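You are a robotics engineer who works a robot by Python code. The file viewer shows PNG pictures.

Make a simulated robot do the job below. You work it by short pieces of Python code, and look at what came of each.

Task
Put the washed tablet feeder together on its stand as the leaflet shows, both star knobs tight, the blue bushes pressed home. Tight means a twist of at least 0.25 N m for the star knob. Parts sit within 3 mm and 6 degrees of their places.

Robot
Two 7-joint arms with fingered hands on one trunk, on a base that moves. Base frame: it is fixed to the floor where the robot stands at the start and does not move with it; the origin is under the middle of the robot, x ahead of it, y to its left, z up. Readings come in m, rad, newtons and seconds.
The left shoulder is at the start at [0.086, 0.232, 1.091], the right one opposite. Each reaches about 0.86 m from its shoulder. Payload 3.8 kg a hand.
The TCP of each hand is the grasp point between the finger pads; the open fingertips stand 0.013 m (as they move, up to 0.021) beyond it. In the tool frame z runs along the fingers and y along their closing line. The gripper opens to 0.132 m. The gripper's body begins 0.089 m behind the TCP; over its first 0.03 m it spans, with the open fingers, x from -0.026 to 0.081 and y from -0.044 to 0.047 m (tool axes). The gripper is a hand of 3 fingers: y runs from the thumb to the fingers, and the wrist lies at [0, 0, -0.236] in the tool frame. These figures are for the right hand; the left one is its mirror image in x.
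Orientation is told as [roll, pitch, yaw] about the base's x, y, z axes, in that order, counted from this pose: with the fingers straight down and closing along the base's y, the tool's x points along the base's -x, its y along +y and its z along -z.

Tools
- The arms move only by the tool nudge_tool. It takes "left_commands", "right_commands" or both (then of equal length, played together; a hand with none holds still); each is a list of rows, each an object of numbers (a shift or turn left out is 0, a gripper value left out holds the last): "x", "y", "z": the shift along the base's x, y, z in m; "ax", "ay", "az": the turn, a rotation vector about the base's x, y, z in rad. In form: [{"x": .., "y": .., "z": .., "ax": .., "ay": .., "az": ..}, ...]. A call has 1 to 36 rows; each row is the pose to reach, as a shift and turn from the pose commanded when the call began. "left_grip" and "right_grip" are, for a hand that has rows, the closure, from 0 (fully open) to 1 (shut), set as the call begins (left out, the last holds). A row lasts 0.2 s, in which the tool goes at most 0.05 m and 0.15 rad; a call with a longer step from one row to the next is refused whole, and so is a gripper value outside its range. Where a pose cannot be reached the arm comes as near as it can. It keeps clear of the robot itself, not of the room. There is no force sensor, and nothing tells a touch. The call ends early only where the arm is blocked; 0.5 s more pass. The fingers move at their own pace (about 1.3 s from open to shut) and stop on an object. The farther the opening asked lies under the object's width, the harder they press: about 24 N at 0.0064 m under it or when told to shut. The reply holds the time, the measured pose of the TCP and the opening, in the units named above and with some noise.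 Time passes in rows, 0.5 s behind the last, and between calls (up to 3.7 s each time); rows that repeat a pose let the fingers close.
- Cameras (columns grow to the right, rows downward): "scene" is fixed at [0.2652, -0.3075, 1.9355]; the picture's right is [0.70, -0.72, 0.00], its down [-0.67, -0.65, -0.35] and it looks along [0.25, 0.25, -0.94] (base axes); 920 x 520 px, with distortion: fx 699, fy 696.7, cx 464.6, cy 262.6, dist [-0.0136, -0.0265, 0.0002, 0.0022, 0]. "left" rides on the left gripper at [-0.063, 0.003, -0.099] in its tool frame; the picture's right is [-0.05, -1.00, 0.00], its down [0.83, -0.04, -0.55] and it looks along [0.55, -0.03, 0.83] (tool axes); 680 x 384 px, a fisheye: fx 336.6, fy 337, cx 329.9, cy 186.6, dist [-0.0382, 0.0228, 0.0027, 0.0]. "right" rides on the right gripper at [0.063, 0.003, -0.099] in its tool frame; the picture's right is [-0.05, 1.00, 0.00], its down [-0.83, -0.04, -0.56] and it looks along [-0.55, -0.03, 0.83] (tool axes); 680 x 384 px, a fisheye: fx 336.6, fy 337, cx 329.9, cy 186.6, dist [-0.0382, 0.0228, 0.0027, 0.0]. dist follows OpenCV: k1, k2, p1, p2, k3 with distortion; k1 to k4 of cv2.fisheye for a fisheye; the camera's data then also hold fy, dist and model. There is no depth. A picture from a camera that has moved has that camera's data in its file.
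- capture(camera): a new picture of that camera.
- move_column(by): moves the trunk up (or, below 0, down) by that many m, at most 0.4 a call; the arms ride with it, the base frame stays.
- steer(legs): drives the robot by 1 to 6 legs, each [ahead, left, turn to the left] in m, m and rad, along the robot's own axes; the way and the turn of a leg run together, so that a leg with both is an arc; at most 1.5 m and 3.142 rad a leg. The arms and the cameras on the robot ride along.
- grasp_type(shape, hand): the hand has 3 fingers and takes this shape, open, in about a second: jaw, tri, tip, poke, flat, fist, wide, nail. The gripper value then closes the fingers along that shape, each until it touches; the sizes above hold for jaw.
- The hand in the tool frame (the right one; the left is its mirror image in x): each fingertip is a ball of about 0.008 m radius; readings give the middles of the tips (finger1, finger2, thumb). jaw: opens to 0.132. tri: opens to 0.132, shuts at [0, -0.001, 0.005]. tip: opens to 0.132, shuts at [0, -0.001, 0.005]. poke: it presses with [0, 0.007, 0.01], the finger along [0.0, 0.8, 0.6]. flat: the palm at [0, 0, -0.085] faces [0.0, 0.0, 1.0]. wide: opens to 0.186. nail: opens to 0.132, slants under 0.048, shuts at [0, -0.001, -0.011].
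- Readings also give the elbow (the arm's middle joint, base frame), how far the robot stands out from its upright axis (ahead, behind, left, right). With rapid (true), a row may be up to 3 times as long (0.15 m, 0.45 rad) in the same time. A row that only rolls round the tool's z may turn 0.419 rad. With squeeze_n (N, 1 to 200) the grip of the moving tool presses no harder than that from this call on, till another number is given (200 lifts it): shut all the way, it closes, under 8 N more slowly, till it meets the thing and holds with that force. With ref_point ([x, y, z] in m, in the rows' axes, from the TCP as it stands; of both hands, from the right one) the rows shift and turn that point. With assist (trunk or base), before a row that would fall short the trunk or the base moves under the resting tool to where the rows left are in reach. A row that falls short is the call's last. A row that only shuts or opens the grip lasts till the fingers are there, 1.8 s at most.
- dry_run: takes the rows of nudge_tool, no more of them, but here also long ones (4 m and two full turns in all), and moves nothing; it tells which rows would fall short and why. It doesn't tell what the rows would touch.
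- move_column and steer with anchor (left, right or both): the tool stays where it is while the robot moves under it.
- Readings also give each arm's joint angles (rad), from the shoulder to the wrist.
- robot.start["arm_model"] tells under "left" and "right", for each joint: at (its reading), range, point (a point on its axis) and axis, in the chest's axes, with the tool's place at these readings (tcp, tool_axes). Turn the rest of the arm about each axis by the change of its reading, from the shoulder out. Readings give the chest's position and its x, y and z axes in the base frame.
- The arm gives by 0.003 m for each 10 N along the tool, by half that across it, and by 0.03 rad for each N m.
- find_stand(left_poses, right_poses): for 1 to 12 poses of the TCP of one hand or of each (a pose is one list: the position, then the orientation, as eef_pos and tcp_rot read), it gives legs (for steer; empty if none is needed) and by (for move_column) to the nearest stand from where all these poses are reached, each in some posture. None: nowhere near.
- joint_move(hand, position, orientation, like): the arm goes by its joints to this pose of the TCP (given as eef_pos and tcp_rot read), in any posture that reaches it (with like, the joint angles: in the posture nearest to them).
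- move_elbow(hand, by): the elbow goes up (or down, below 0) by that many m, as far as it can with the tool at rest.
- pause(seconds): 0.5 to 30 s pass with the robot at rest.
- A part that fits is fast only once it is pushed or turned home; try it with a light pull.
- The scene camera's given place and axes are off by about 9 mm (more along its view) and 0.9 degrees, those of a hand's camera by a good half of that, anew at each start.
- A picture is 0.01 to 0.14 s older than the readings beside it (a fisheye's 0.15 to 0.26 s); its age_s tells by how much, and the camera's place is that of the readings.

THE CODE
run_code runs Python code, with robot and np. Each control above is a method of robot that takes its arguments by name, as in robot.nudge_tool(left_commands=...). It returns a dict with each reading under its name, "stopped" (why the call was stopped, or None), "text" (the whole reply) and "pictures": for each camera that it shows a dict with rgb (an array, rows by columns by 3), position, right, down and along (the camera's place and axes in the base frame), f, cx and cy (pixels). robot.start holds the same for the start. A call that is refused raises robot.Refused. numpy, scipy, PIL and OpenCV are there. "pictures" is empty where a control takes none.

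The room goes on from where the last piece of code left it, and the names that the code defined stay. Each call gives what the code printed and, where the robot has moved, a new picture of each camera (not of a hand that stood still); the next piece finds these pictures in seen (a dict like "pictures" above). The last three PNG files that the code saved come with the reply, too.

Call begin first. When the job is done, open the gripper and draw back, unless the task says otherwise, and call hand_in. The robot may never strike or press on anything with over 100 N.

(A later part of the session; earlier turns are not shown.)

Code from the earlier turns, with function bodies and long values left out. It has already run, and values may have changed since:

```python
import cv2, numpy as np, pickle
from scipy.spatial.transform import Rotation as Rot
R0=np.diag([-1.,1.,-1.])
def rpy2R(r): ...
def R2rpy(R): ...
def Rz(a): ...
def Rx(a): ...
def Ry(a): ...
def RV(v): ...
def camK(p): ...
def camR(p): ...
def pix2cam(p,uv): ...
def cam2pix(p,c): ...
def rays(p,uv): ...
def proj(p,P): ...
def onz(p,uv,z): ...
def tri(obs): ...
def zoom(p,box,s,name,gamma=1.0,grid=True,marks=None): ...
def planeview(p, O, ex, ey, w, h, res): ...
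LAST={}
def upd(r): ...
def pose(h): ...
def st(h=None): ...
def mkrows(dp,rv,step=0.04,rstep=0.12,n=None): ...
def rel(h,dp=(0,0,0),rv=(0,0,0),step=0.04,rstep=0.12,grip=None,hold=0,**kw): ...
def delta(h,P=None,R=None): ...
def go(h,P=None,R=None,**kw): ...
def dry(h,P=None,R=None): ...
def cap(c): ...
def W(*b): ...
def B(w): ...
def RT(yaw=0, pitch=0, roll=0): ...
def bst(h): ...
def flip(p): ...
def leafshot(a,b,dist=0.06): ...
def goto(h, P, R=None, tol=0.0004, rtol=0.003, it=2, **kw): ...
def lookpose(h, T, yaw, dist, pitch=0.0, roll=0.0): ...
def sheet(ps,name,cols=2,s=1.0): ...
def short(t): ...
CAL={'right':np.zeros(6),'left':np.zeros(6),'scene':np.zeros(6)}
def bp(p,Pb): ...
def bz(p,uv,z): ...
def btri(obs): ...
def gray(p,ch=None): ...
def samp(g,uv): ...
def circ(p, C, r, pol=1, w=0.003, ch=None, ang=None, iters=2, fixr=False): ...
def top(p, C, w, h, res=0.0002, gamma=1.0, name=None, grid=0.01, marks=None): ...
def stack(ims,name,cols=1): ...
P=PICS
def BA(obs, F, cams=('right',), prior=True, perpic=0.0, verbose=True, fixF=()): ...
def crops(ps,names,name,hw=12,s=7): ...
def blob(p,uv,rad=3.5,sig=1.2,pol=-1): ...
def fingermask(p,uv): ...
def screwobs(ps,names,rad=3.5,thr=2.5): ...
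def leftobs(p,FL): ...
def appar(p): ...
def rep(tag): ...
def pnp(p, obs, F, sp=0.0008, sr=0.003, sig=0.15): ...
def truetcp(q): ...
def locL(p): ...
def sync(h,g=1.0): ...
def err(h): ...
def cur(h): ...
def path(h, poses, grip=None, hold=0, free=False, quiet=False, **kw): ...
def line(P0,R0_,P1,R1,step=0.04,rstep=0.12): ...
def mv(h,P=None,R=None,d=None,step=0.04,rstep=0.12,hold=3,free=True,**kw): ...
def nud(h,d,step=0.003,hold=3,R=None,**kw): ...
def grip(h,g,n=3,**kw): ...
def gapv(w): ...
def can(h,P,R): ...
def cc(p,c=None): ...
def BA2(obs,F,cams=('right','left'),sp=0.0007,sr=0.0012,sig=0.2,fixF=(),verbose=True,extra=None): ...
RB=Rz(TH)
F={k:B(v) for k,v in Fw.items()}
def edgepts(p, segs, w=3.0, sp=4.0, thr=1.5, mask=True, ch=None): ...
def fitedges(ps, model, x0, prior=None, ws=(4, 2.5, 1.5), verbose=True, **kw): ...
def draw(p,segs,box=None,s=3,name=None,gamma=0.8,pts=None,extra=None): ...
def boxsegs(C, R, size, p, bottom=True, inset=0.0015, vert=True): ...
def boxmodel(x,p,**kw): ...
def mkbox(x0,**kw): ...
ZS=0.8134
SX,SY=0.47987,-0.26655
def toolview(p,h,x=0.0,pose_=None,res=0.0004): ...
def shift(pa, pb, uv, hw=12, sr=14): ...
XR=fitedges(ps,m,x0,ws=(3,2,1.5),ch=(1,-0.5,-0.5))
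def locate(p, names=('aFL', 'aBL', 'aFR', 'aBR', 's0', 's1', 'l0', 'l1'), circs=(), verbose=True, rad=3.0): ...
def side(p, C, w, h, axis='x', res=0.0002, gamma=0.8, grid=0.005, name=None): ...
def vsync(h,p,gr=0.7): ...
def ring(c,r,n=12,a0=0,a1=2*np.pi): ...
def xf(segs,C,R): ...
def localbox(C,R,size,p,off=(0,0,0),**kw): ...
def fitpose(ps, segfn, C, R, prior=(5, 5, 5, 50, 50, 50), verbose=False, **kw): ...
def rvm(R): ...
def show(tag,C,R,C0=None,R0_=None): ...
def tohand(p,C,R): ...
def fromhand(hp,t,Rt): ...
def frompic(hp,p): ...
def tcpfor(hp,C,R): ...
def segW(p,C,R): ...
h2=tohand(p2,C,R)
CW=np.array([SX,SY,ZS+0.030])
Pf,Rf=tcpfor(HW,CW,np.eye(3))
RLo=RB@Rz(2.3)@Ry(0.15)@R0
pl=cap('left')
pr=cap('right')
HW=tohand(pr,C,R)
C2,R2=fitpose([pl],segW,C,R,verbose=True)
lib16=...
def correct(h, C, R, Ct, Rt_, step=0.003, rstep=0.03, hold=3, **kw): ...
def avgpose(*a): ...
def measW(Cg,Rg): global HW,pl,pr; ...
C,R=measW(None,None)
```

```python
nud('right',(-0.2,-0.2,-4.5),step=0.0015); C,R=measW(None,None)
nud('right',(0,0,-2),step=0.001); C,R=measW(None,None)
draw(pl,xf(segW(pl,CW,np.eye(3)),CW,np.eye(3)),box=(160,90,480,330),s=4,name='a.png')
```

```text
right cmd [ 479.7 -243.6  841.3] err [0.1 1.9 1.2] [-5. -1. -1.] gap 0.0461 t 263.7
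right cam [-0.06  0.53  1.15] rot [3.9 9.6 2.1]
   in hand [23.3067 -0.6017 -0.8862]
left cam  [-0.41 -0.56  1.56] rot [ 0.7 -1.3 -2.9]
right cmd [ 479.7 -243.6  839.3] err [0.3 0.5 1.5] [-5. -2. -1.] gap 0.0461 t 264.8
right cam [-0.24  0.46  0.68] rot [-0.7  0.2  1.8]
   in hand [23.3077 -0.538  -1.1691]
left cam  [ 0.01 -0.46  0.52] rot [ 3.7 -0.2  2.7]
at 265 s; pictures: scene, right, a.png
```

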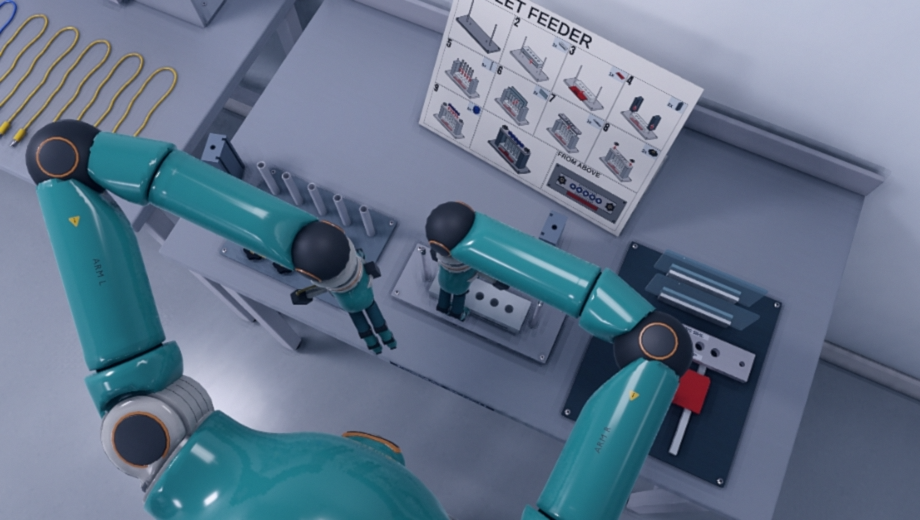

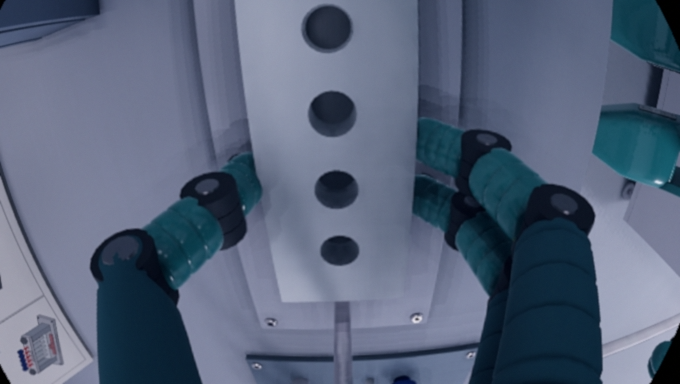

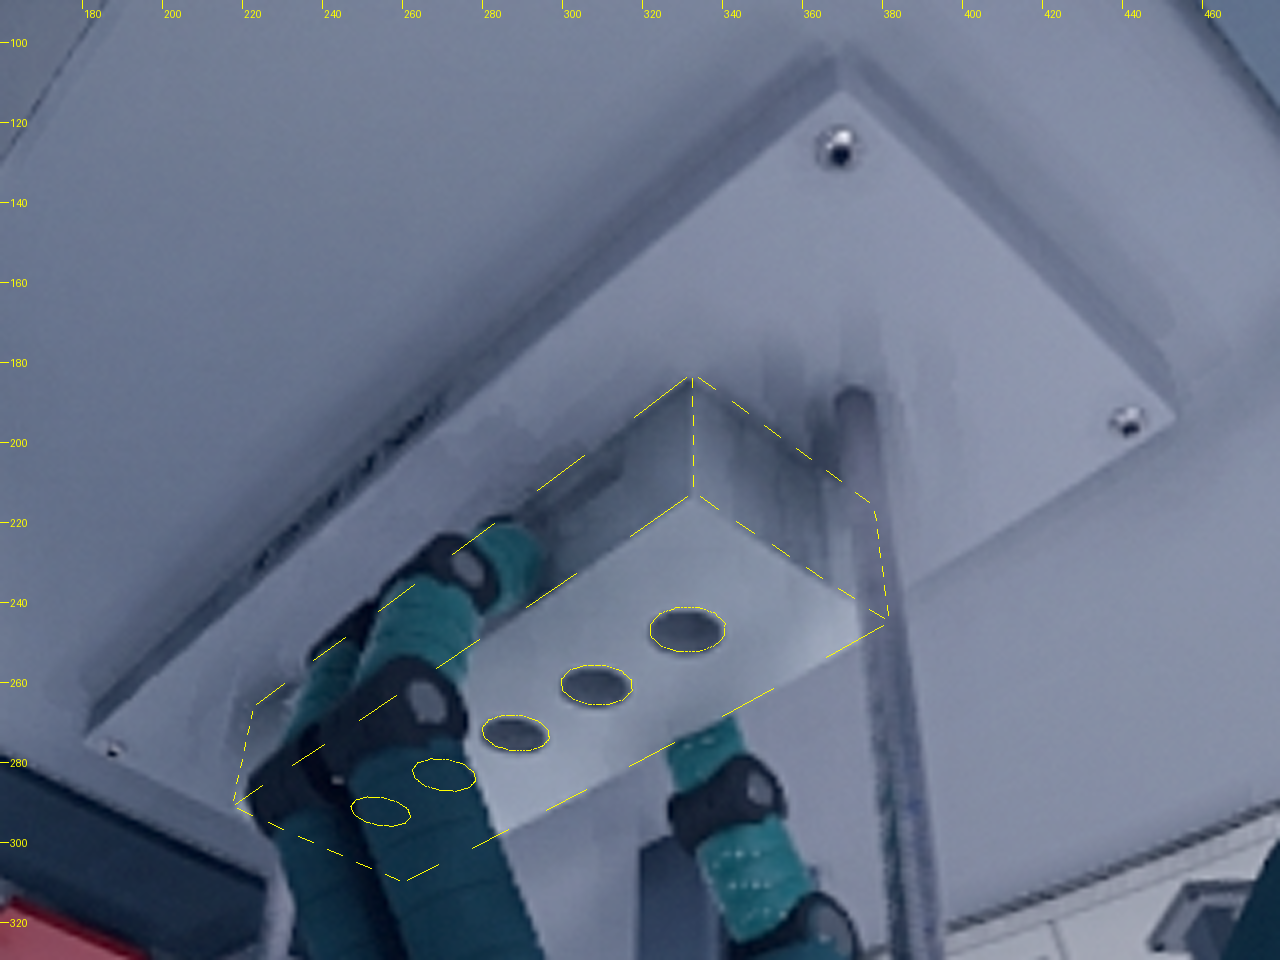

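```python
nud('right',(0,0,0.8)); grip('right',gapv(0.056),n=3); grip('right',gapv(0.07),n=3)
mv('right',(None,None,0.90),step=0.015); pr=cap('right'); locate(pr)
mv('right',(None,None,1.01),step=0.03); pr2=cap('right'); locate(pr2)
pl=cap('left'); locate(pl)
mv('left',(0.385,-0.125,1.0),step=0.03); pl2=cap('left'); locate(pl2); mv('left',(0.38,0.0,1.02))
mv('right',(0.37,-0.28,1.01),RT(0))
mv('right',(0.38,-0.267,0.885),RT(0,-0.3),step=0.03); pb=cap('right'); locate(pb)
C,R=fitpose([pr,pr2,pl,pl2,pb],segW,CW,np.eye(3),verbose=True); show('block',C,R,CW); CWm,RWm=C,R
stack([side(q,(SX-0.026,SY,0.828),0.18,0.04,res=0.00013) for q in (pb,pl,pl2)],'a.png')
```

```text
right cmd [ 479.7 -243.6  840.1] err [0.1 0.9 0.7] [-5. -2. -3.] gap 0.0461 t 265.7
right cmd [ 479.7 -243.6  840.1] err [-0.9  1.8  1.5] [ 3.  3. -2.] gap 0.0551 t 267.1
right cmd [ 479.7 -243.6  840.1] err [-0.9  1.7  1.5] [ 3.  3. -2.] gap 0.0691 t 268.3
right cmd [ 479.6 -243.8  900. ] err [-0.5 -0.9 -0.2] [ 1.  3. -2.] gap 0.0692 t 269.8
loc 147 ['aFL', 'aBL', 'l0', 'l1'] [-0.4  0.4 -0.1 -0.2 -0.9  0.6] res 0.19
right cmd [ 479.1 -243.4 1009.8] err [-2.4  2.3 -0.9] [ 3.  3. -1.] gap 0.0692 t 271.3
loc 148 ['aFL', 'aBL', 'l1'] [ 0.8  0.2 -0.2 -0.1  0.7  0.2] res 0.08
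loc 149 ['aFL', 'aBL', 'aFR', 'aBR', 'l1'] [ 0.8  0.5  0.4 -0.2  0.6  2.1] res 0.17
left cmd [ 385.  -124.8 1000.1] err [0.  0.8 0.4] [ 1. -0. -1.] gap 0.1322 t 272.6
loc 150 ['aFL', 'aBL', 'aFR', 'l1'] [ 0.   0.3 -0.5 -1.   0.  -1.4] res 0.13
left cmd [ 379.7    0.4 1019.7] err [-1.6  2.2 -1.4] [ 1. -0. -1.] gap 0.1322 t 274.2
right cmd [ 370.1 -279.7 1010. ] err [0.7 1.4 0.2] [-4.  3. -4.] gap 0.0692 t 277.6
right cmd [ 379.8 -266.8  885.2] err [-1.1  0.8  0.9] [1. 5. 2.] gap 0.0692 t 279.3
loc 151 ['aBL', 'aFR', 's0', 'l1'] [ 0.7  0.7 -1.7 -1.   0.8  1.8] res 0.25
fit [-0.17  0.58  1.2   0.23  7.12 -0.17] sd [0.02 0.03 0.03 0.67 1.76 0.58] n 808 med px 0.25
block [-0.17  0.58  1.2 ] rot [ 0.2  7.1 -0.2]
at 279 s; pictures: scene, right, left, a.png
```

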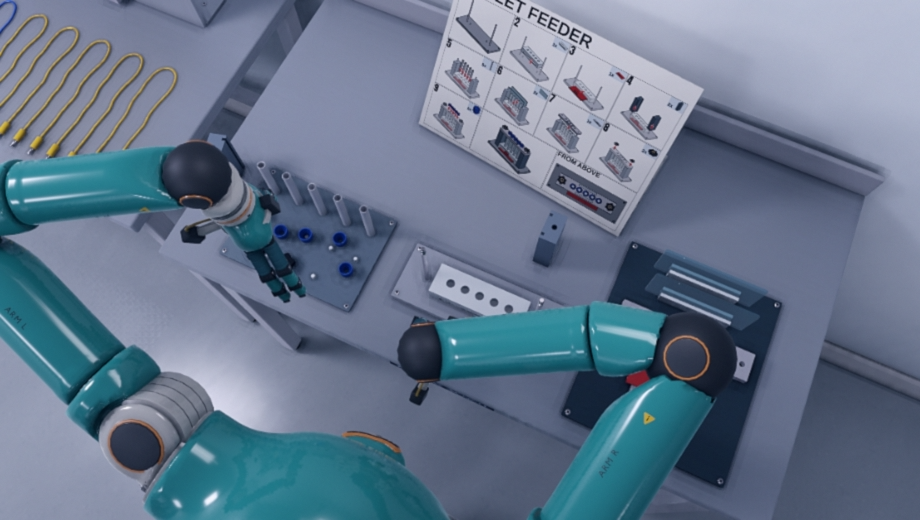

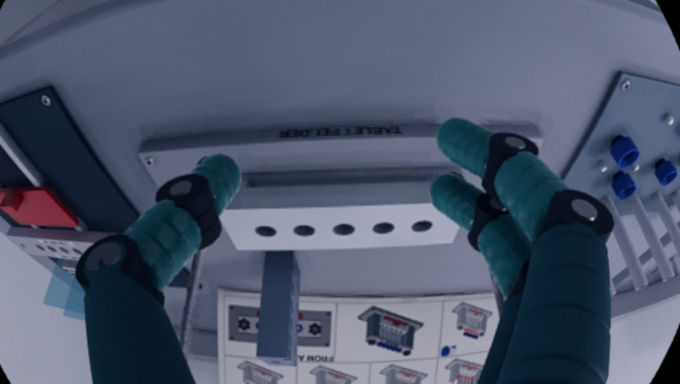

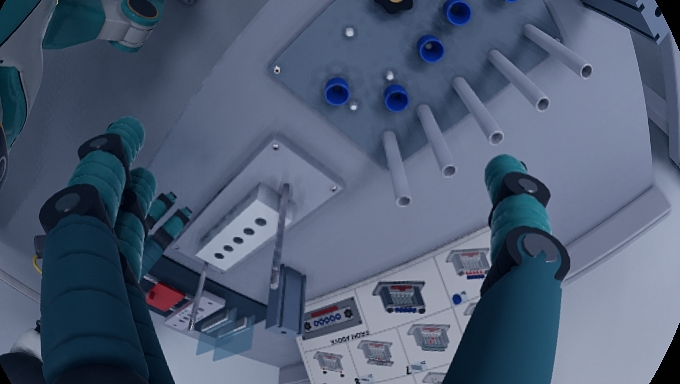

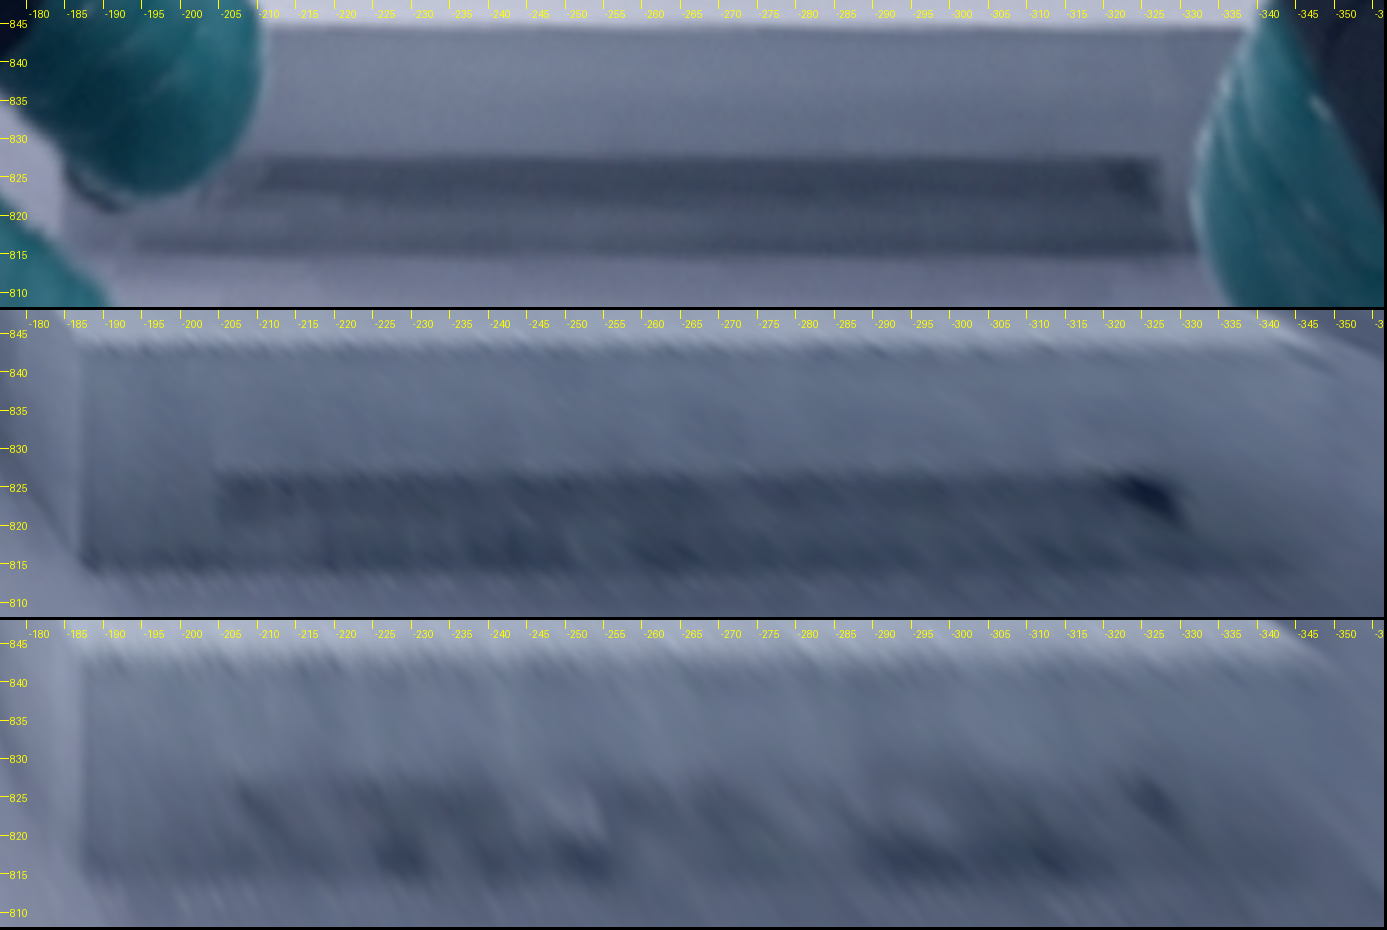

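```python
grip('right',0,n=3)
R=RT(0,-0.55)
if can('right',(0.415,-0.267,0.86),R): mv('right',(0.415,-0.267,0.86),R,step=0.015,rstep=0.06)
pb2=cap('right'); bst('right')
lib17=r'''
def locate2(p,segfn,names=(),ws=(4,2,1.5),sp=0.0008,sr=0.0015,verbose=True,keep=False,thr=1.2):
    # refine the camera's pose against fixed edges (bench frame) and screws
    if not keep or 'dc' not in p: p['dc']=np.zeros(6)
    c0=CAL[p['cam']]; segs=segfn(p); A=np.array([s[0] for s in segs]); Bq=np.array([s[1] for s in segs])
    for w in ws:
        E=edgepts(p,segs,w=w,thr=thr); k=np.array([e[0] for e in E],int); t=np.array([e[1] for e in E]); uv=np.array([e[2] for e in E]); nr=np.array([e[3] for e in E])
        X=W(A[k]+(Bq[k]-A[k])*t[:,None])
        ob=screwobs([p],names,rad=max(w*0.75,1.3)) if names else []
        def f(x):
            q=cc(p,c0+x); r=[((proj(q,X)-uv)*nr).sum(1)/0.5]
            if ob: r.append((proj(q,W(np.array([F[o[1]] for o in ob])))-np.array([o[2] for o in ob])).ravel()/0.4)
            return np.concatenate(r)
        x=p['dc'].copy()
        for it in range(8):
            r=f(x); J=np.array([(f(x+np.eye(6)[i]*1e-6)-r)/1e-6 for i in range(6)]).T
            wt=1/(1+(r/(0.8 if w<3 else 2.5))**2)*0.5; L=np.array([1/sp]*3+[1/sr]*3)
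            x=x-np.linalg.solve(J.T@(J*wt[:,None])+np.diag(L**2),J.T@(r*wt)+L**2*x)
        p['dc']=x
    locate2.E=E
    if verbose: print('loc',p['id'],'n',len(E),len(ob),(x*1000).round(1),'med px',(np.median(np.abs(f(x)))*0.5).round(2))
    return p
def rodsegs(p,c,r,z0,z1):
    cam=B(cc(p)['position']); v=cam[:2]-np.array(c); d=np.linalg.norm(v); v/=d; n=np.array([-v[1],v[0]])
    a=r/d; out=[]
    for s in(1,-1):
        e=np.array(c)+r*(a*v+s*np.sqrt(1-a*a)*n); out.append((np.r_[e,z0],np.r_[e,z1]))
    return out
def standsegs(p): return boxsegs(np.array([SX,SY,ZS]),np.eye(3),(0.1038,0.280,0.013),p,bottom=False,vert=False)
def blocksegs(p): return xf(segW(p,CWm,RWm),CWm,RWm)
'''
open('lib17.py','w').write(lib17); exec(lib17)
ZS=0.8139; CWm=np.array([SX-0.0001,SY+0.0001,0.8442]); RWm=np.eye(3)
st1=lambda p: standsegs(p)+blocksegs(p)
for q in [pb2,pb,pl,pl2,pr,pr2]: locate2(q,st1,names=('aFL','aBL','aFR','aBR'))
draw(pb2,st1(pb2),box=(120,100,560,300),s=3,name='b.png',pts=locate2.E if False else None)
p135=P[135]; C135=CW+np.array([1.13,0.54,28.44])/1000
stack([side(pb2,(SX-0.026,SY,0.828),0.18,0.04,res=0.00013),side(pb,(SX-0.026,SY,0.828),0.18,0.04,res=0.00013),side(p135,(SX-0.025,SY,0.858),0.18,0.04,res=0.00013)],'a.png')
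```

```text
right cmd [ 379.8 -266.8  885.2] err [-0.8  0.5  0.9] [1. 4. 2.] gap 0.1315 t 280.9
right cmd [ 415.2 -267.   859.8] err [ 1.1 -0.1 -0.9] [ 3. -0. -1.] gap 0.1315 t 282.6
right B [ 0.4161 -0.2671  0.8591] rpy [ 0.004  -0.55   -0.0028] gap 0.1315 q [2.379, 0.693, -1.772, 2.393, 1.152, -1.396, 0.733] elb [ 0.4079 -0.4984  1.2068] t 282.6
loc 152 n 295 3 [ 1.5  0.5 -1.7  0.1  0.1  1. ] med px 0.2
loc 151 n 241 1 [-0.3  0.5  0.2  0.2 -0.8  0.9] med px 0.17
loc 149 n 286 4 [ 0.9  0.5 -0.1  0.2  0.9  1.2] med px 0.1
loc 150 n 289 3 [ 0.   0.3 -1.2 -1.4  0.1 -1.2] med px 0.12
loc 147 n 220 2 [-0.5 -0.2 -1.  -1.8  0.   1.5] med px 0.2
loc 148 n 199 2 [ 0.6 -0.3 -1.  -0.8  1.4  0.4] med px 0.15
at 283 s; pictures: scene, right, b.png, a.png
```

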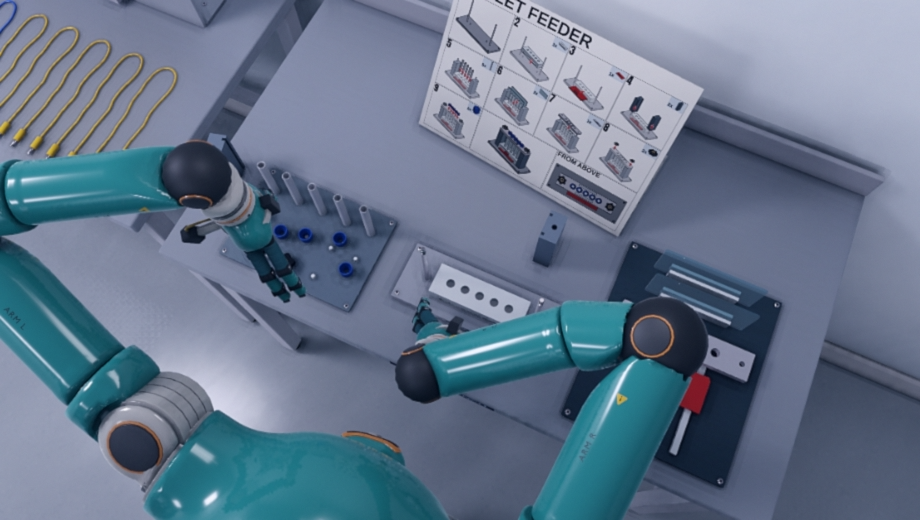

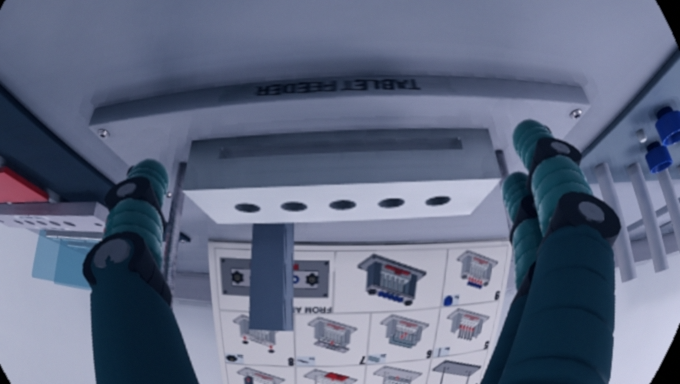

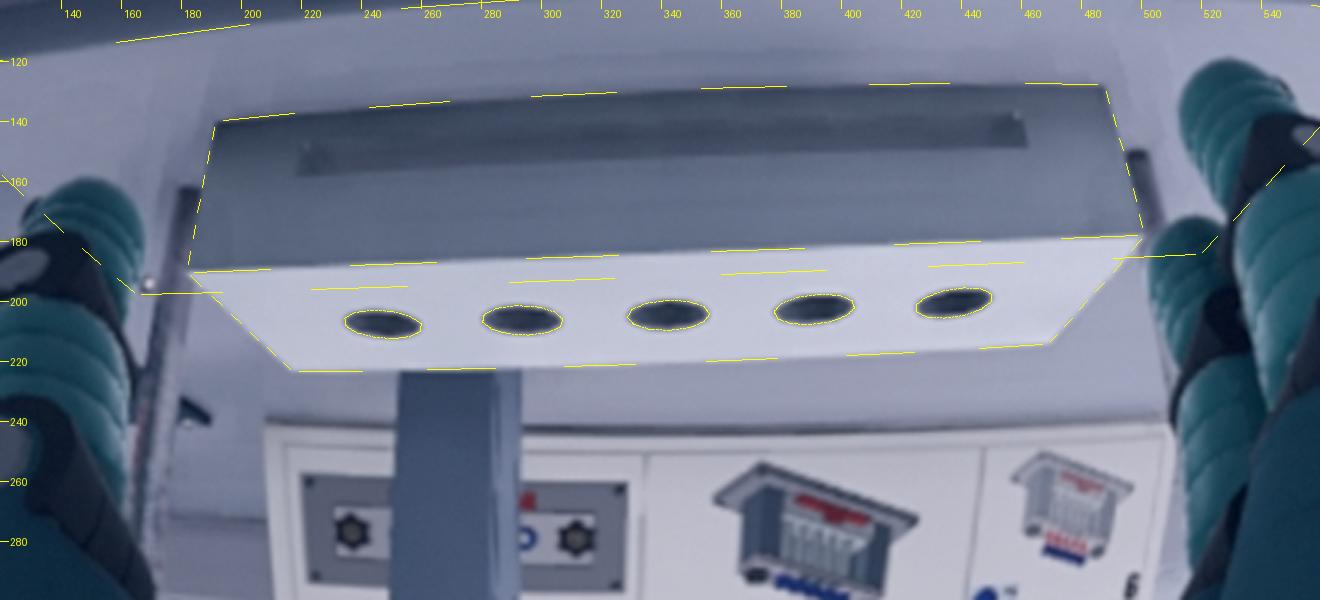

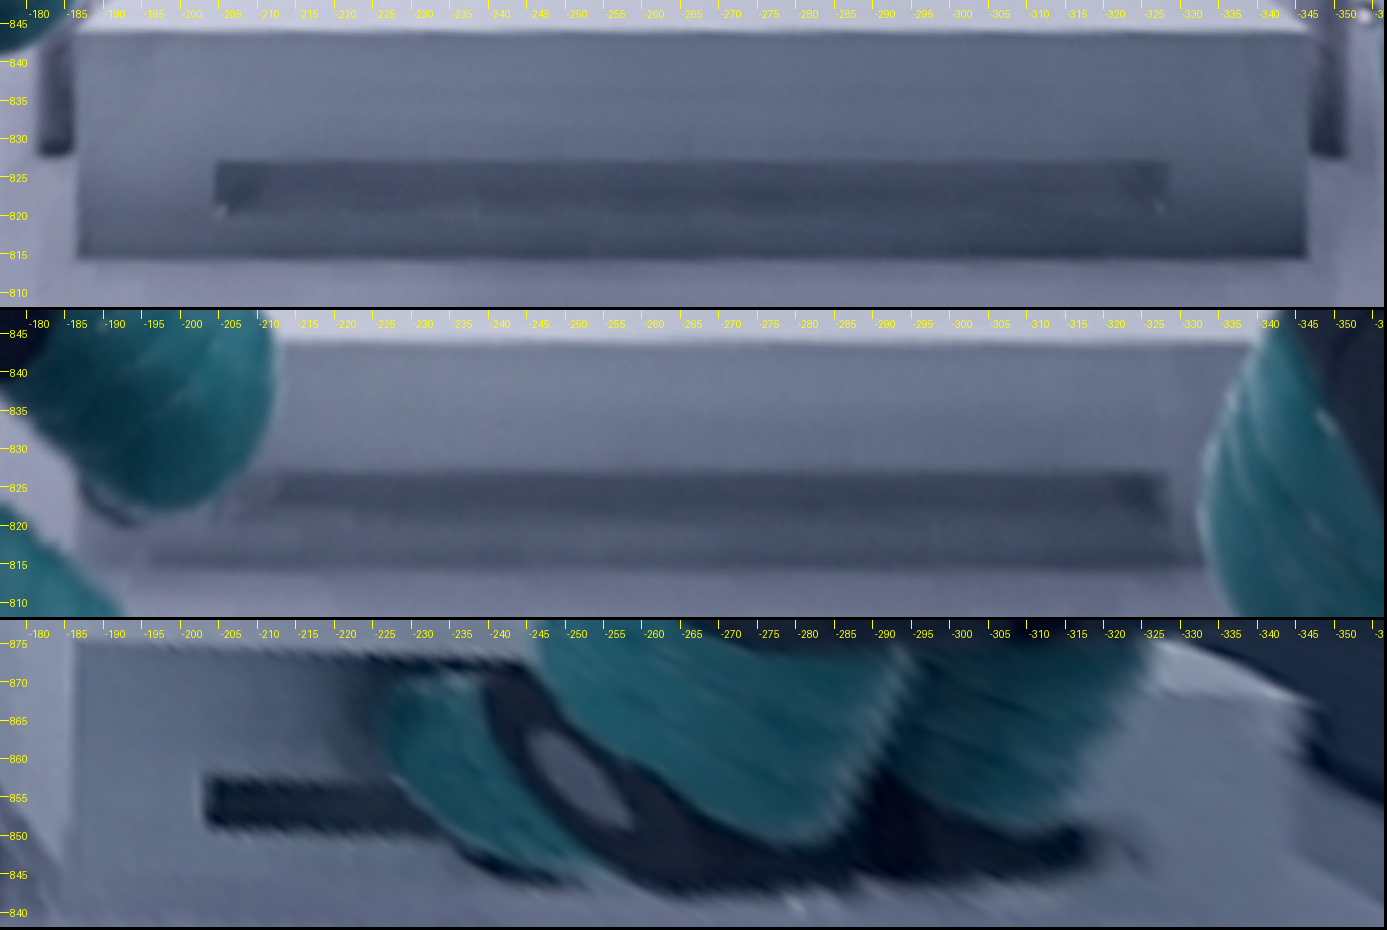

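```python
mv('right',(0.38,-0.28,0.93),RT(0,-0.2),step=0.03)
mv('right',(0.38,-0.33,1.01),RT(0))
mv('right',(0.44,-0.54,1.01),RT(np.pi/2),grip=gapv(0.026))
G=np.array([0.4590-0.0008,-0.5965,0.8367])
mv('right',(G[0],G[1],0.92)); 
def segR(p,C,R,tab=True):
    # origin: middle of the plate's top face
    s=localbox(C,R,(0.0618,0.1232,0.005),p,bottom=False,vert=False,inset=0.007)
    if tab: s+=localbox(C,R,(0.0098,0.028,0.018),p,off=(-0.0258,0,0.0185),bottom=False,vert=False)
    return s
pa=cap('right'); locate(pa,names=('aFR','aBR','s0','s1','s2','s3'),circs=[('t0',.0043),('t6',.0043)]); vsync('right',pa)
mv('right',(G[0],G[1],0.865),RT(np.pi/2),step=0.02,free=False)
p=cap('right'); locate(p,names=('aFR','aBR','s0','s1','s2','s3'),circs=[('t0',.0043),('t6',.0043)]); vsync('right',p)
C,R=fitpose([pa,p],segR,XR[:3]/1000,np.eye(3),verbose=True); show('slide',C,R,XR[:3]/1000)
draw(p,xf(segR(p,C,R),C,R),box=(100,0,500,300),s=3,name='a.png')
```

```text
right cmd [ 379.6 -280.2  930.1] err [-1.9 -0.9  0.3] [-1.  3.  3.] gap 0.1315 t 283.9
right cmd [ 379.6 -329.8 1010.2] err [-1.8  0.9  0.9] [-1. -2.  3.] gap 0.1315 t 285.2
right cmd [ 440.4 -539.9 1010. ] err [1.9 0.3 0.1] [ 5. -1. -6.] gap 0.0262 t 288.7
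right cmd [ 458.3 -596.6  920.3] err [ 0.6 -0.5  1.4] [3. 3. 3.] gap 0.0262 t 290.0
loc 153 ['aFR', 'aBR', 's1'] [ 0.6  1.3  0.7 -0.7  0.7 -1.4] res 0.08
  vision TCP [ 458.1 -597.2  921. ] cmd off [-0.2 -0.6  0.7] [1.2 1.7 3. ]
right cmd [ 458.2 -596.5  865. ] err [0.8 1.6 0.4] [-4. -2. -7.] gap 0.0262 t 291.3
loc 154 ['aFR', 'aBR', 's0', 's1'] [ 0.4  0.1 -0.3 -1.1 -0.3 -4.7] res 0.23
  vision TCP [ 459.5 -596.5  864.7] cmd off [ 1.3 -0.  -0.3] [-4.6 -3.3 -3.4]
fit [  0.47   2.22  -2.56  -5.23 -42.24   9.2 ] sd [0.03 0.13 0.18 2.09 2.65 1.18] n 193 med px 0.43
slide [ 0.47  2.22 -2.56] rot [ -5.2 -42.2   9.2]
at 291 s; pictures: scene, right, a.png
```

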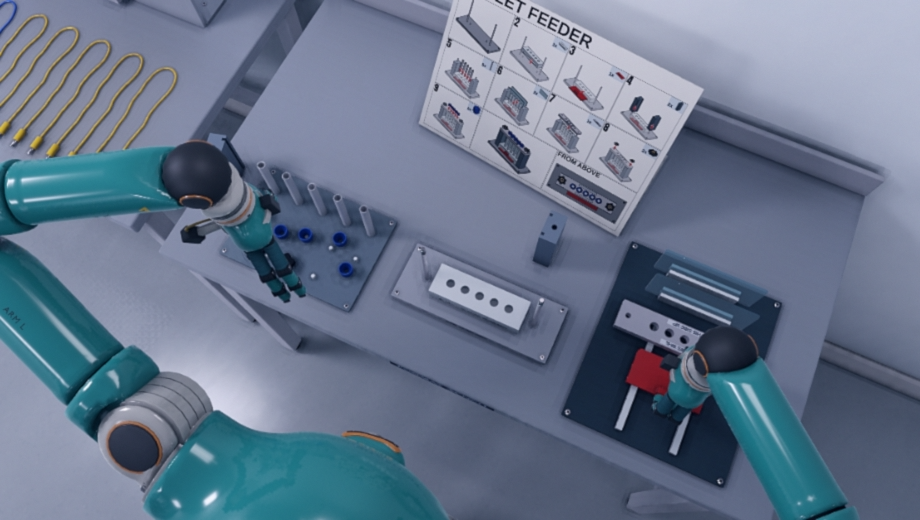

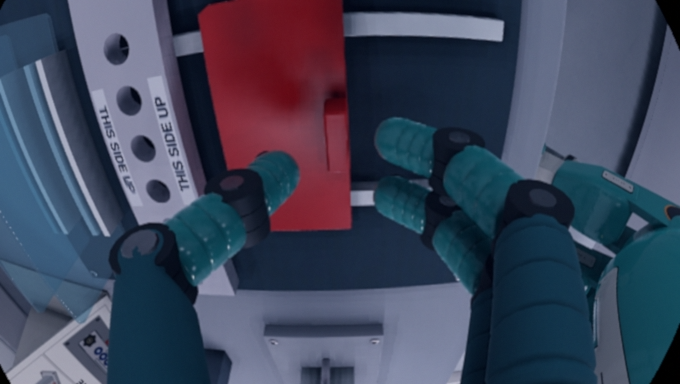

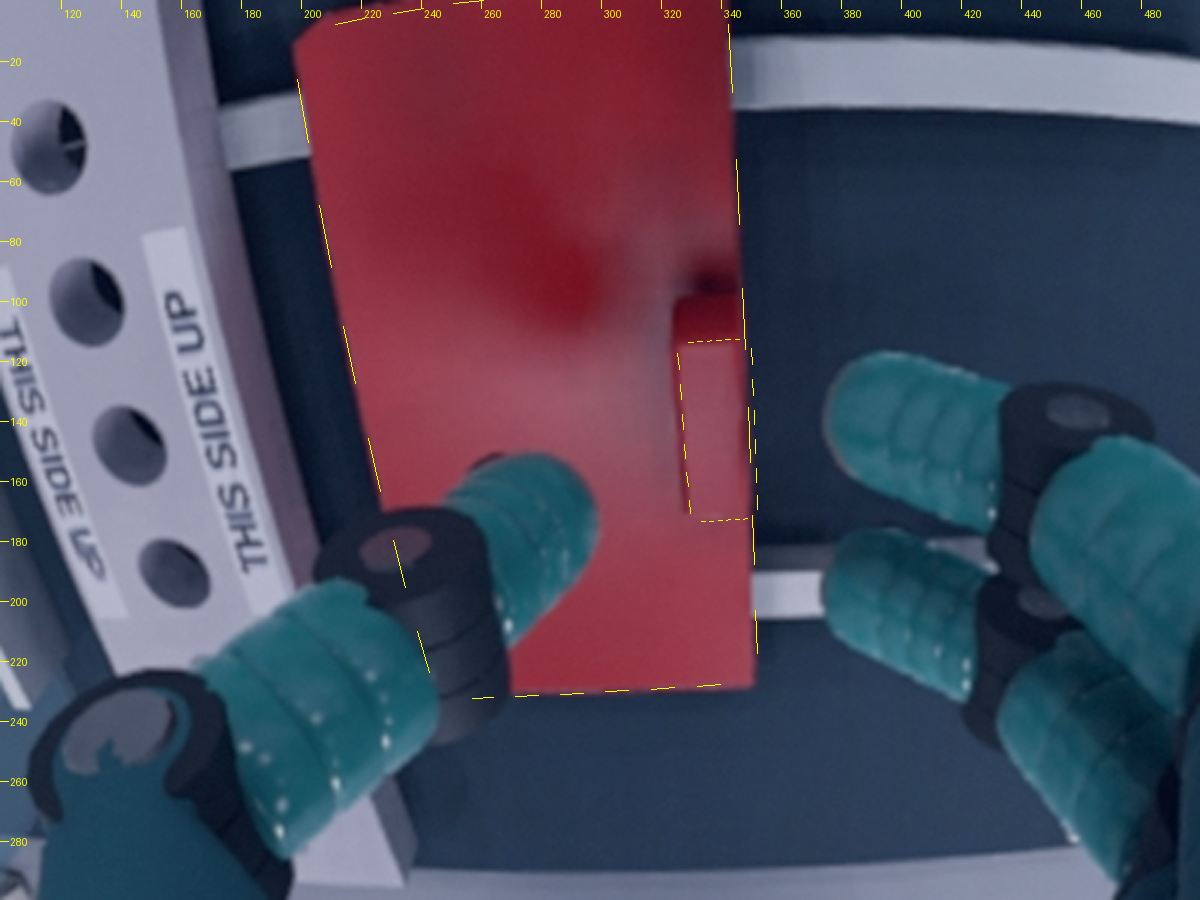

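```python
ps=[P[i] for i in (12,13,14,15,16,17,18,19,20,21)]
tc=(F['t0']+F['t6'])/2*1000; x0=[tc[0],tc[1],829.3,0,52,220,13.5]; m=mkbox(x0); XT=fitedges(ps,m,x0)
CT=XT[:3]/1000; RTp=Rz(XT[3]/1000)
for i in (16,21):
    print([ (np.round((c[0]-CT)*1000,2)[:2],round(c[1]*1000,2)) for c in [circ(P[i],CT+RTp@np.array([0,0.026*k,0]),0.0073) for k in(-2,0,2)]])
def segT(p,C,R):
    s=localbox(C,R,(XT[4]/1000,XT[5]/1000,XT[6]/1000),p)
    for i in range(5): s+=ring((0,0.026*(2-i),0),0.0073)
    return s+ring((0,0.097,0),0.0045,8)+ring((0,-0.097,0),0.0045,8)
st2=lambda p: xf(segT(p,CT,RTp),CT,RTp)+standsegs(p)
for q in (P[153],P[154],P[130],P[131],P[132]): locate2(q,st2,names=('s0','s1'))
ps2=ps+[P[153],P[154],P[130]]
x0=[484.7,-596.5,820.8,0,62,123.2,5.2]; m=mkbox(x0,vert=False,inset=0.007); XR=fitedges(ps2,m,x0,ws=(2,1.5,1.2),thr=1.0)
x0=[458.9,-596.5,839.4,0,10,28,17]; m2=mkbox(x0,bottom=False,vert=False); XTab=fitedges(ps2,m2,x0,ws=(3,2,1.5),thr=0.8)
stack([draw(q,m(XR,q)+m2(XTab,q)+st2(q),box=(60,0,420,300),s=2) for q in (P[153],P[154])]+[draw(q,m(XR,q)+m2(XTab,q),s=4) for q in (P[19],P[20])],'a.png',cols=2)
```

```text
fit [ 556.03 -596.53  829.22    0.42   48.21  224.12   13.45] sd [0.02 0.03 0.04 0.2  0.03 0.05 0.07] n 1334 med px 0.17
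[(array([  0.05, -51.98]), np.float64(7.45)), (array([0.1 , 0.17]), np.float64(7.39)), (array([-0.01, 52.16]), np.float64(7.3))]
[(array([ -0.09, -52.26]), np.float64(7.47)), (array([-0.05, -0.19]), np.float64(7.43)), (array([-0.09, 51.81]), np.float64(7.44))]
loc 153 n 200 1 [ 0.7  1.2  0.1 -2.1  0.6  0.1] med px 0.17
loc 154 n 175 1 [ 0.9  0.4 -1.1 -1.1  0.2 -0.1] med px 0.15
loc 130 n 200 2 [-0.  -0.7 -0.9 -1.5  0.2  0.6] med px 0.16
loc 131 n 167 2 [-0.4  0.6 -0.5 -0.6 -0.1 -0.8] med px 0.16
loc 132 n 171 1 [-0.1  0.4 -0.7 -0.4 -0.2 -1.1] med px 0.15
fit [ 484.7  -596.55  821.31    0.81   61.32  122.75    4.46] sd [0.02 0.02 0.04 0.44 0.03 0.05 0.16] n 1135 med px 0.23
fit [ 458.91 -596.42  839.43   10.72    9.52   27.7    17.  ] sd [ 0.03  0.07  0.09  4.08  0.06  0.13 20.  ] n 237 med px 0.31
at 291 s; pictures: a.png
```

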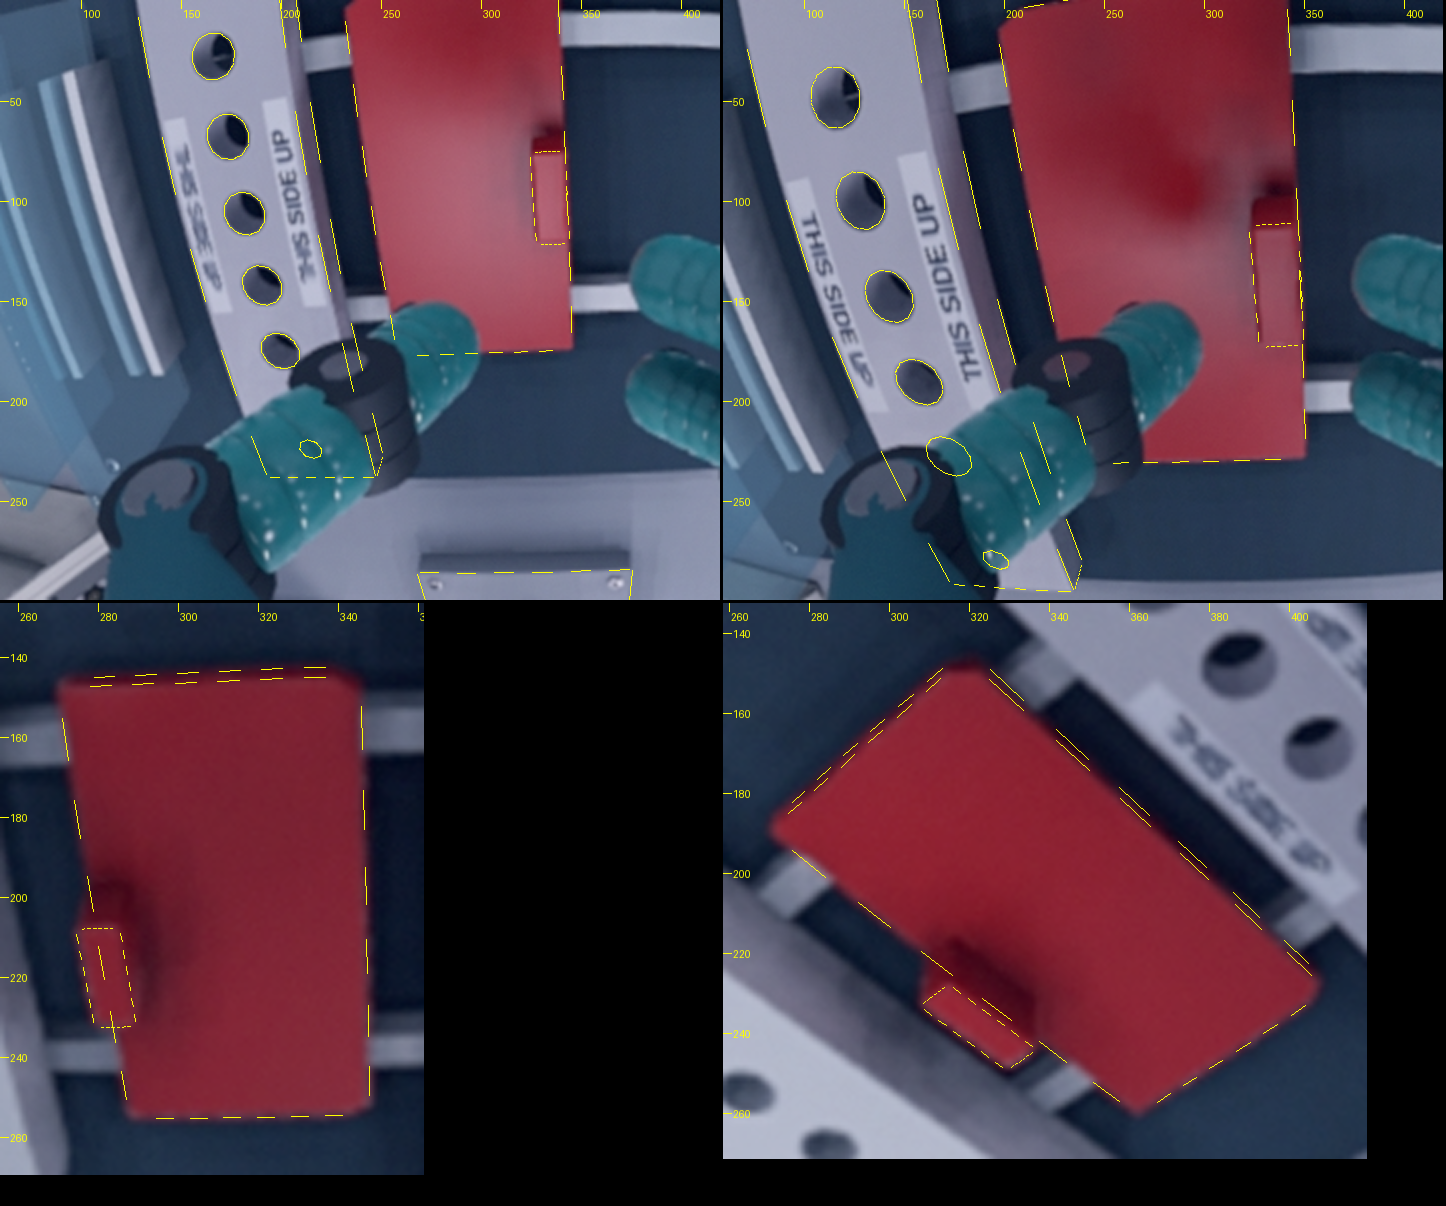

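```python
CR0=np.array([0.4847,-0.59655,0.8214])
def segR(p,C,R,tab=True):
    s=localbox(C,R,(0.0614,0.1228,0.005),p,bottom=False,vert=False,inset=0.007)
    if tab: s+=localbox(C,R,(0.0096,0.0277,0.018),p,off=(-0.0258,0,0.018),bottom=False,vert=False)
    return s
vsync('right',P[154],gr=1.0)
G=np.array([0.4583,-0.5965,0.8372])
mv('right',(G[0],G[1],0.85),RT(np.pi/2),step=0.006,free=False)
p=cap('right'); locate2(p,st2,names=('s0','s1')); vsync('right',p)
mv('right',G,RT(np.pi/2),step=0.005,free=False)
p=cap('right'); locate2(p,st2,names=('s0','s1')); print(truetcp(cc(p))[0]*1000)
grip('right',gapv(0.014),n=2)
grip('right',1.0,n=6,squeeze_n=20); print(LAST['right_fingertips'])
p0=cap('right'); locate2(p0,st2,names=('s0','s1'))
C,R=fitpose([p0],segR,CR0,np.eye(3),verbose=True); show('gripped',C,R,CR0); HR=tohand(p0,C,R)
nud('right',(0,0,25),step=0.005); p1=cap('right'); locate2(p1,st2,names=('s0','s1'))
C,R=fitpose([p1],segR,*frompic(HR,p1),verbose=True); show('lifted',C,R,CR0); HR=tohand(p1,C,R); print(HR[0]*1000)
stack([zoom(p0,(120,0,480,330),2,None),draw(p1,xf(segR(p1,C,R),C,R),box=(120,0,480,330),s=2)],'a.png',cols=2)
```

```text
vision TCP [ 458.9 -596.6  865.6] cmd off [-0.6 -0.1  0.9] [-1.2  1.9 -4.5]
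right cmd [ 458.3 -596.5  850. ] err [-0.9  2.7 -2.2] [4. 3. 1.] gap 0.0262 t 292.6
loc 155 n 180 2 [ 1.1  0.3 -0.3 -0.4 -0.5 -0.5] med px 0.15
  vision TCP [ 457.3 -595.4  848.7] cmd off [-1.   1.1 -1.3] [2.9 3.8 2.9]
right cmd [ 458.3 -596.5  837.2] err [ 0.3 -0.2  0. ] [4. 3. 1.] gap 0.0262 t 293.9
loc 156 n 176 2 [-0.5  0.7 -0.2  0.3  0.1 -1.1] med px 0.12
[ 457.9778 -597.0059  837.3404]
right cmd [ 458.3 -596.5  837.2] err [ 0.3 -0.1  0.2] [4. 3. 1.] gap 0.0139 t 295.2
right cmd [ 458.3 -596.5  837.2] err [ 0.3 -0.1 -0.1] [4. 4. 1.] gap 0.0078 t 296.8
[[0.0118, 0.0098, 0.0048], [-0.012, 0.0095, 0.0043], [0.0006, -0.0112, 0.0027]]
loc 157 n 176 1 [-0.5  0.7 -0.2  0.2  0.2 -0.9] med px 0.13
fit [-0.82  0.48  0.3   2.07 -1.4  10.2 ] sd [0.03 0.08 0.1  1.79 2.2  1.03] n 113 med px 0.2
gripped [-0.82  0.48  0.3 ] rot [ 2.1 -1.4 10.2]
right cmd [ 458.3 -596.5  862.2] err [-0.5 -0.6  0.1] [ 1. -4.  2.] gap 0.0078 t 299.0
loc 158 n 177 1 [-0.7 -0.   0.1  1.6 -2.1 -0.8] med px 0.33
fit [-0.06 -0.05 -0.25  4.61  5.67  2.11] sd [0.03 0.05 0.07 1.08 1.76 0.97] n 116 med px 0.18
lifted [-0.29 -0.19 24.85] rot [ 4.1 -4.  13.4]
[ -0.6647 -25.8752  15.7765]
at 299 s; pictures: scene, right, a.png
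```

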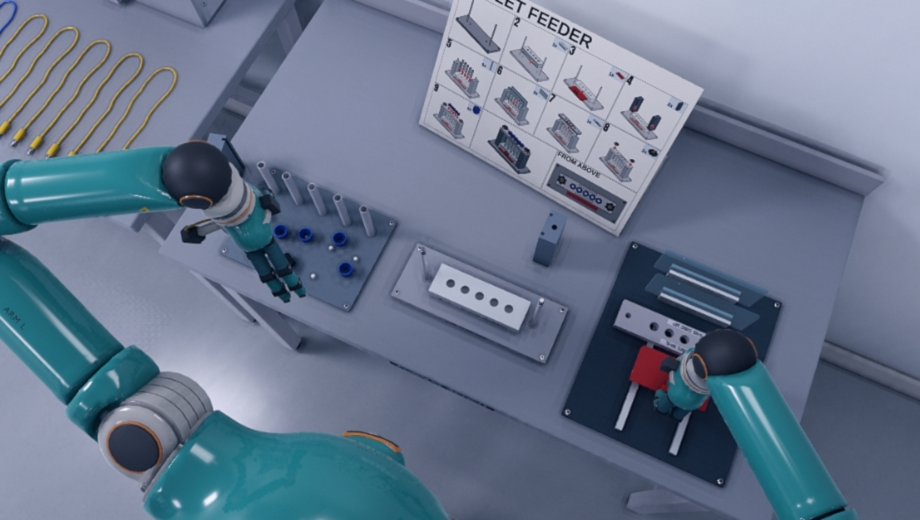

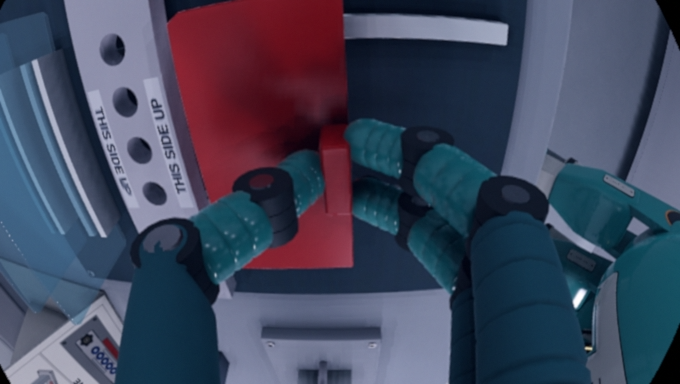

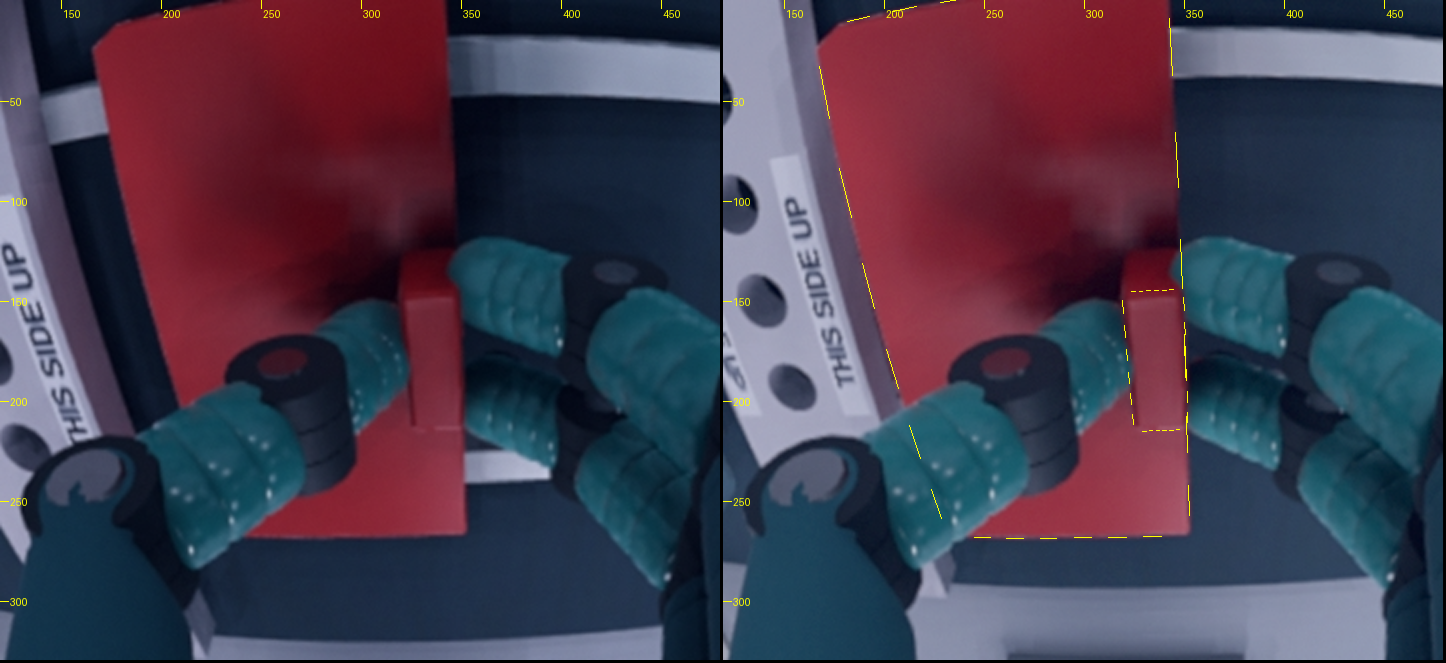

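```python
CRt=np.array([SX-0.0261-0.0307,SY,0.8265])   # leading edge just at the block's face
Pf,Rf=tcpfor(HR,CRt,np.eye(3)); print(Pf,R2rpy(RB.T@Rf))
mv('right',(None,None,1.02),step=0.025)
mv('right',(0.385,Pf[1],1.02),Rf,step=0.03)
mv('right',(0.385,Pf[1],0.86),step=0.025)
mv('right',(Pf[0]-0.005,Pf[1],Pf[2]+0.002),step=0.008)
RLo=RB@Rz(1.95)@Ry(0.35)@R0
Pl=(0.405,-0.145,0.875)
mv('left',(0.39,-0.10,1.0),RLo)
if can('left',Pl,RLo): mv('left',(0.40,-0.145,0.97)); mv('left',Pl,step=0.025)
pl=cap('left'); pr=cap('right')
for q in (pl,pr): locate2(q,st1,names=('aFL','aBL','aFR','aBR'))
C,R=fitpose([pr],segR,*frompic(HR,pr),verbose=True); show('right cam',C,R,CRt); HR=tohand(pr,C,R); print(HR[0]*1000)
draw(pl,xf(segR(pl,C,R),C,R)+st1(pl),box=(160,60,520,330),s=4,name='a.png')
draw(pr,xf(segR(pr,C,R),C,R)+st1(pr),box=(40,0,460,330),s=3,name='b.png')
```

```text
[ 0.3972 -0.2669  0.8422] [-0.0014  0.004   1.5604]
right cmd [ 458.3 -596.5 1020.2] err [-0.2  0.2  0.9] [ 1. -4.  2.] gap 0.0078 t 301.0
right cmd [ 385.1 -267.1 1020.2] err [ 0.4 -0.9  0.8] [-0. -4.  5.] gap 0.0077 t 304.4
right cmd [ 384.8 -266.7  860.1] err [-1.   0.9  0.6] [ 1. -4.  5.] gap 0.0077 t 306.5
right cmd [ 392.1 -267.   844.1] err [-0.4 -0.7 -0.7] [ 1. -3.  4.] gap 0.0077 t 307.8
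left cmd [ 389.9 -100.2  999.9] err [-0.7 -0.8 -0.6] [4. 1. 3.] gap 0.1322 t 309.3
left cmd [ 400.1 -145.4  969.7] err [ 0.3 -2.1 -1.4] [-3.  3.  4.] gap 0.1322 t 310.4
left cmd [ 405.4 -145.1  874.6] err [ 1.9 -0.5 -1.8] [-3.  2.  2.] gap 0.1322 t 311.9
loc 159 n 259 2 [-0.7 -0.1  0.9 -0.2  0.6 -0.8] med px 0.11
loc 160 n 180 1 [-0.8  0.1 -0.7 -1.1  0.1 -0.1] med px 0.11
fit [  0.17   0.98  -0.49 -15.06  -3.36  -2.93] sd [0.03 0.06 0.08 1.11 1.75 0.88] n 126 med px 0.19
right cam [-5.34 -0.17  1.04] rot [-13.1  -6.5   3. ]
[ -1.6434 -26.0344  16.2634]
at 312 s; pictures: scene, right, left, a.png, b.png
```

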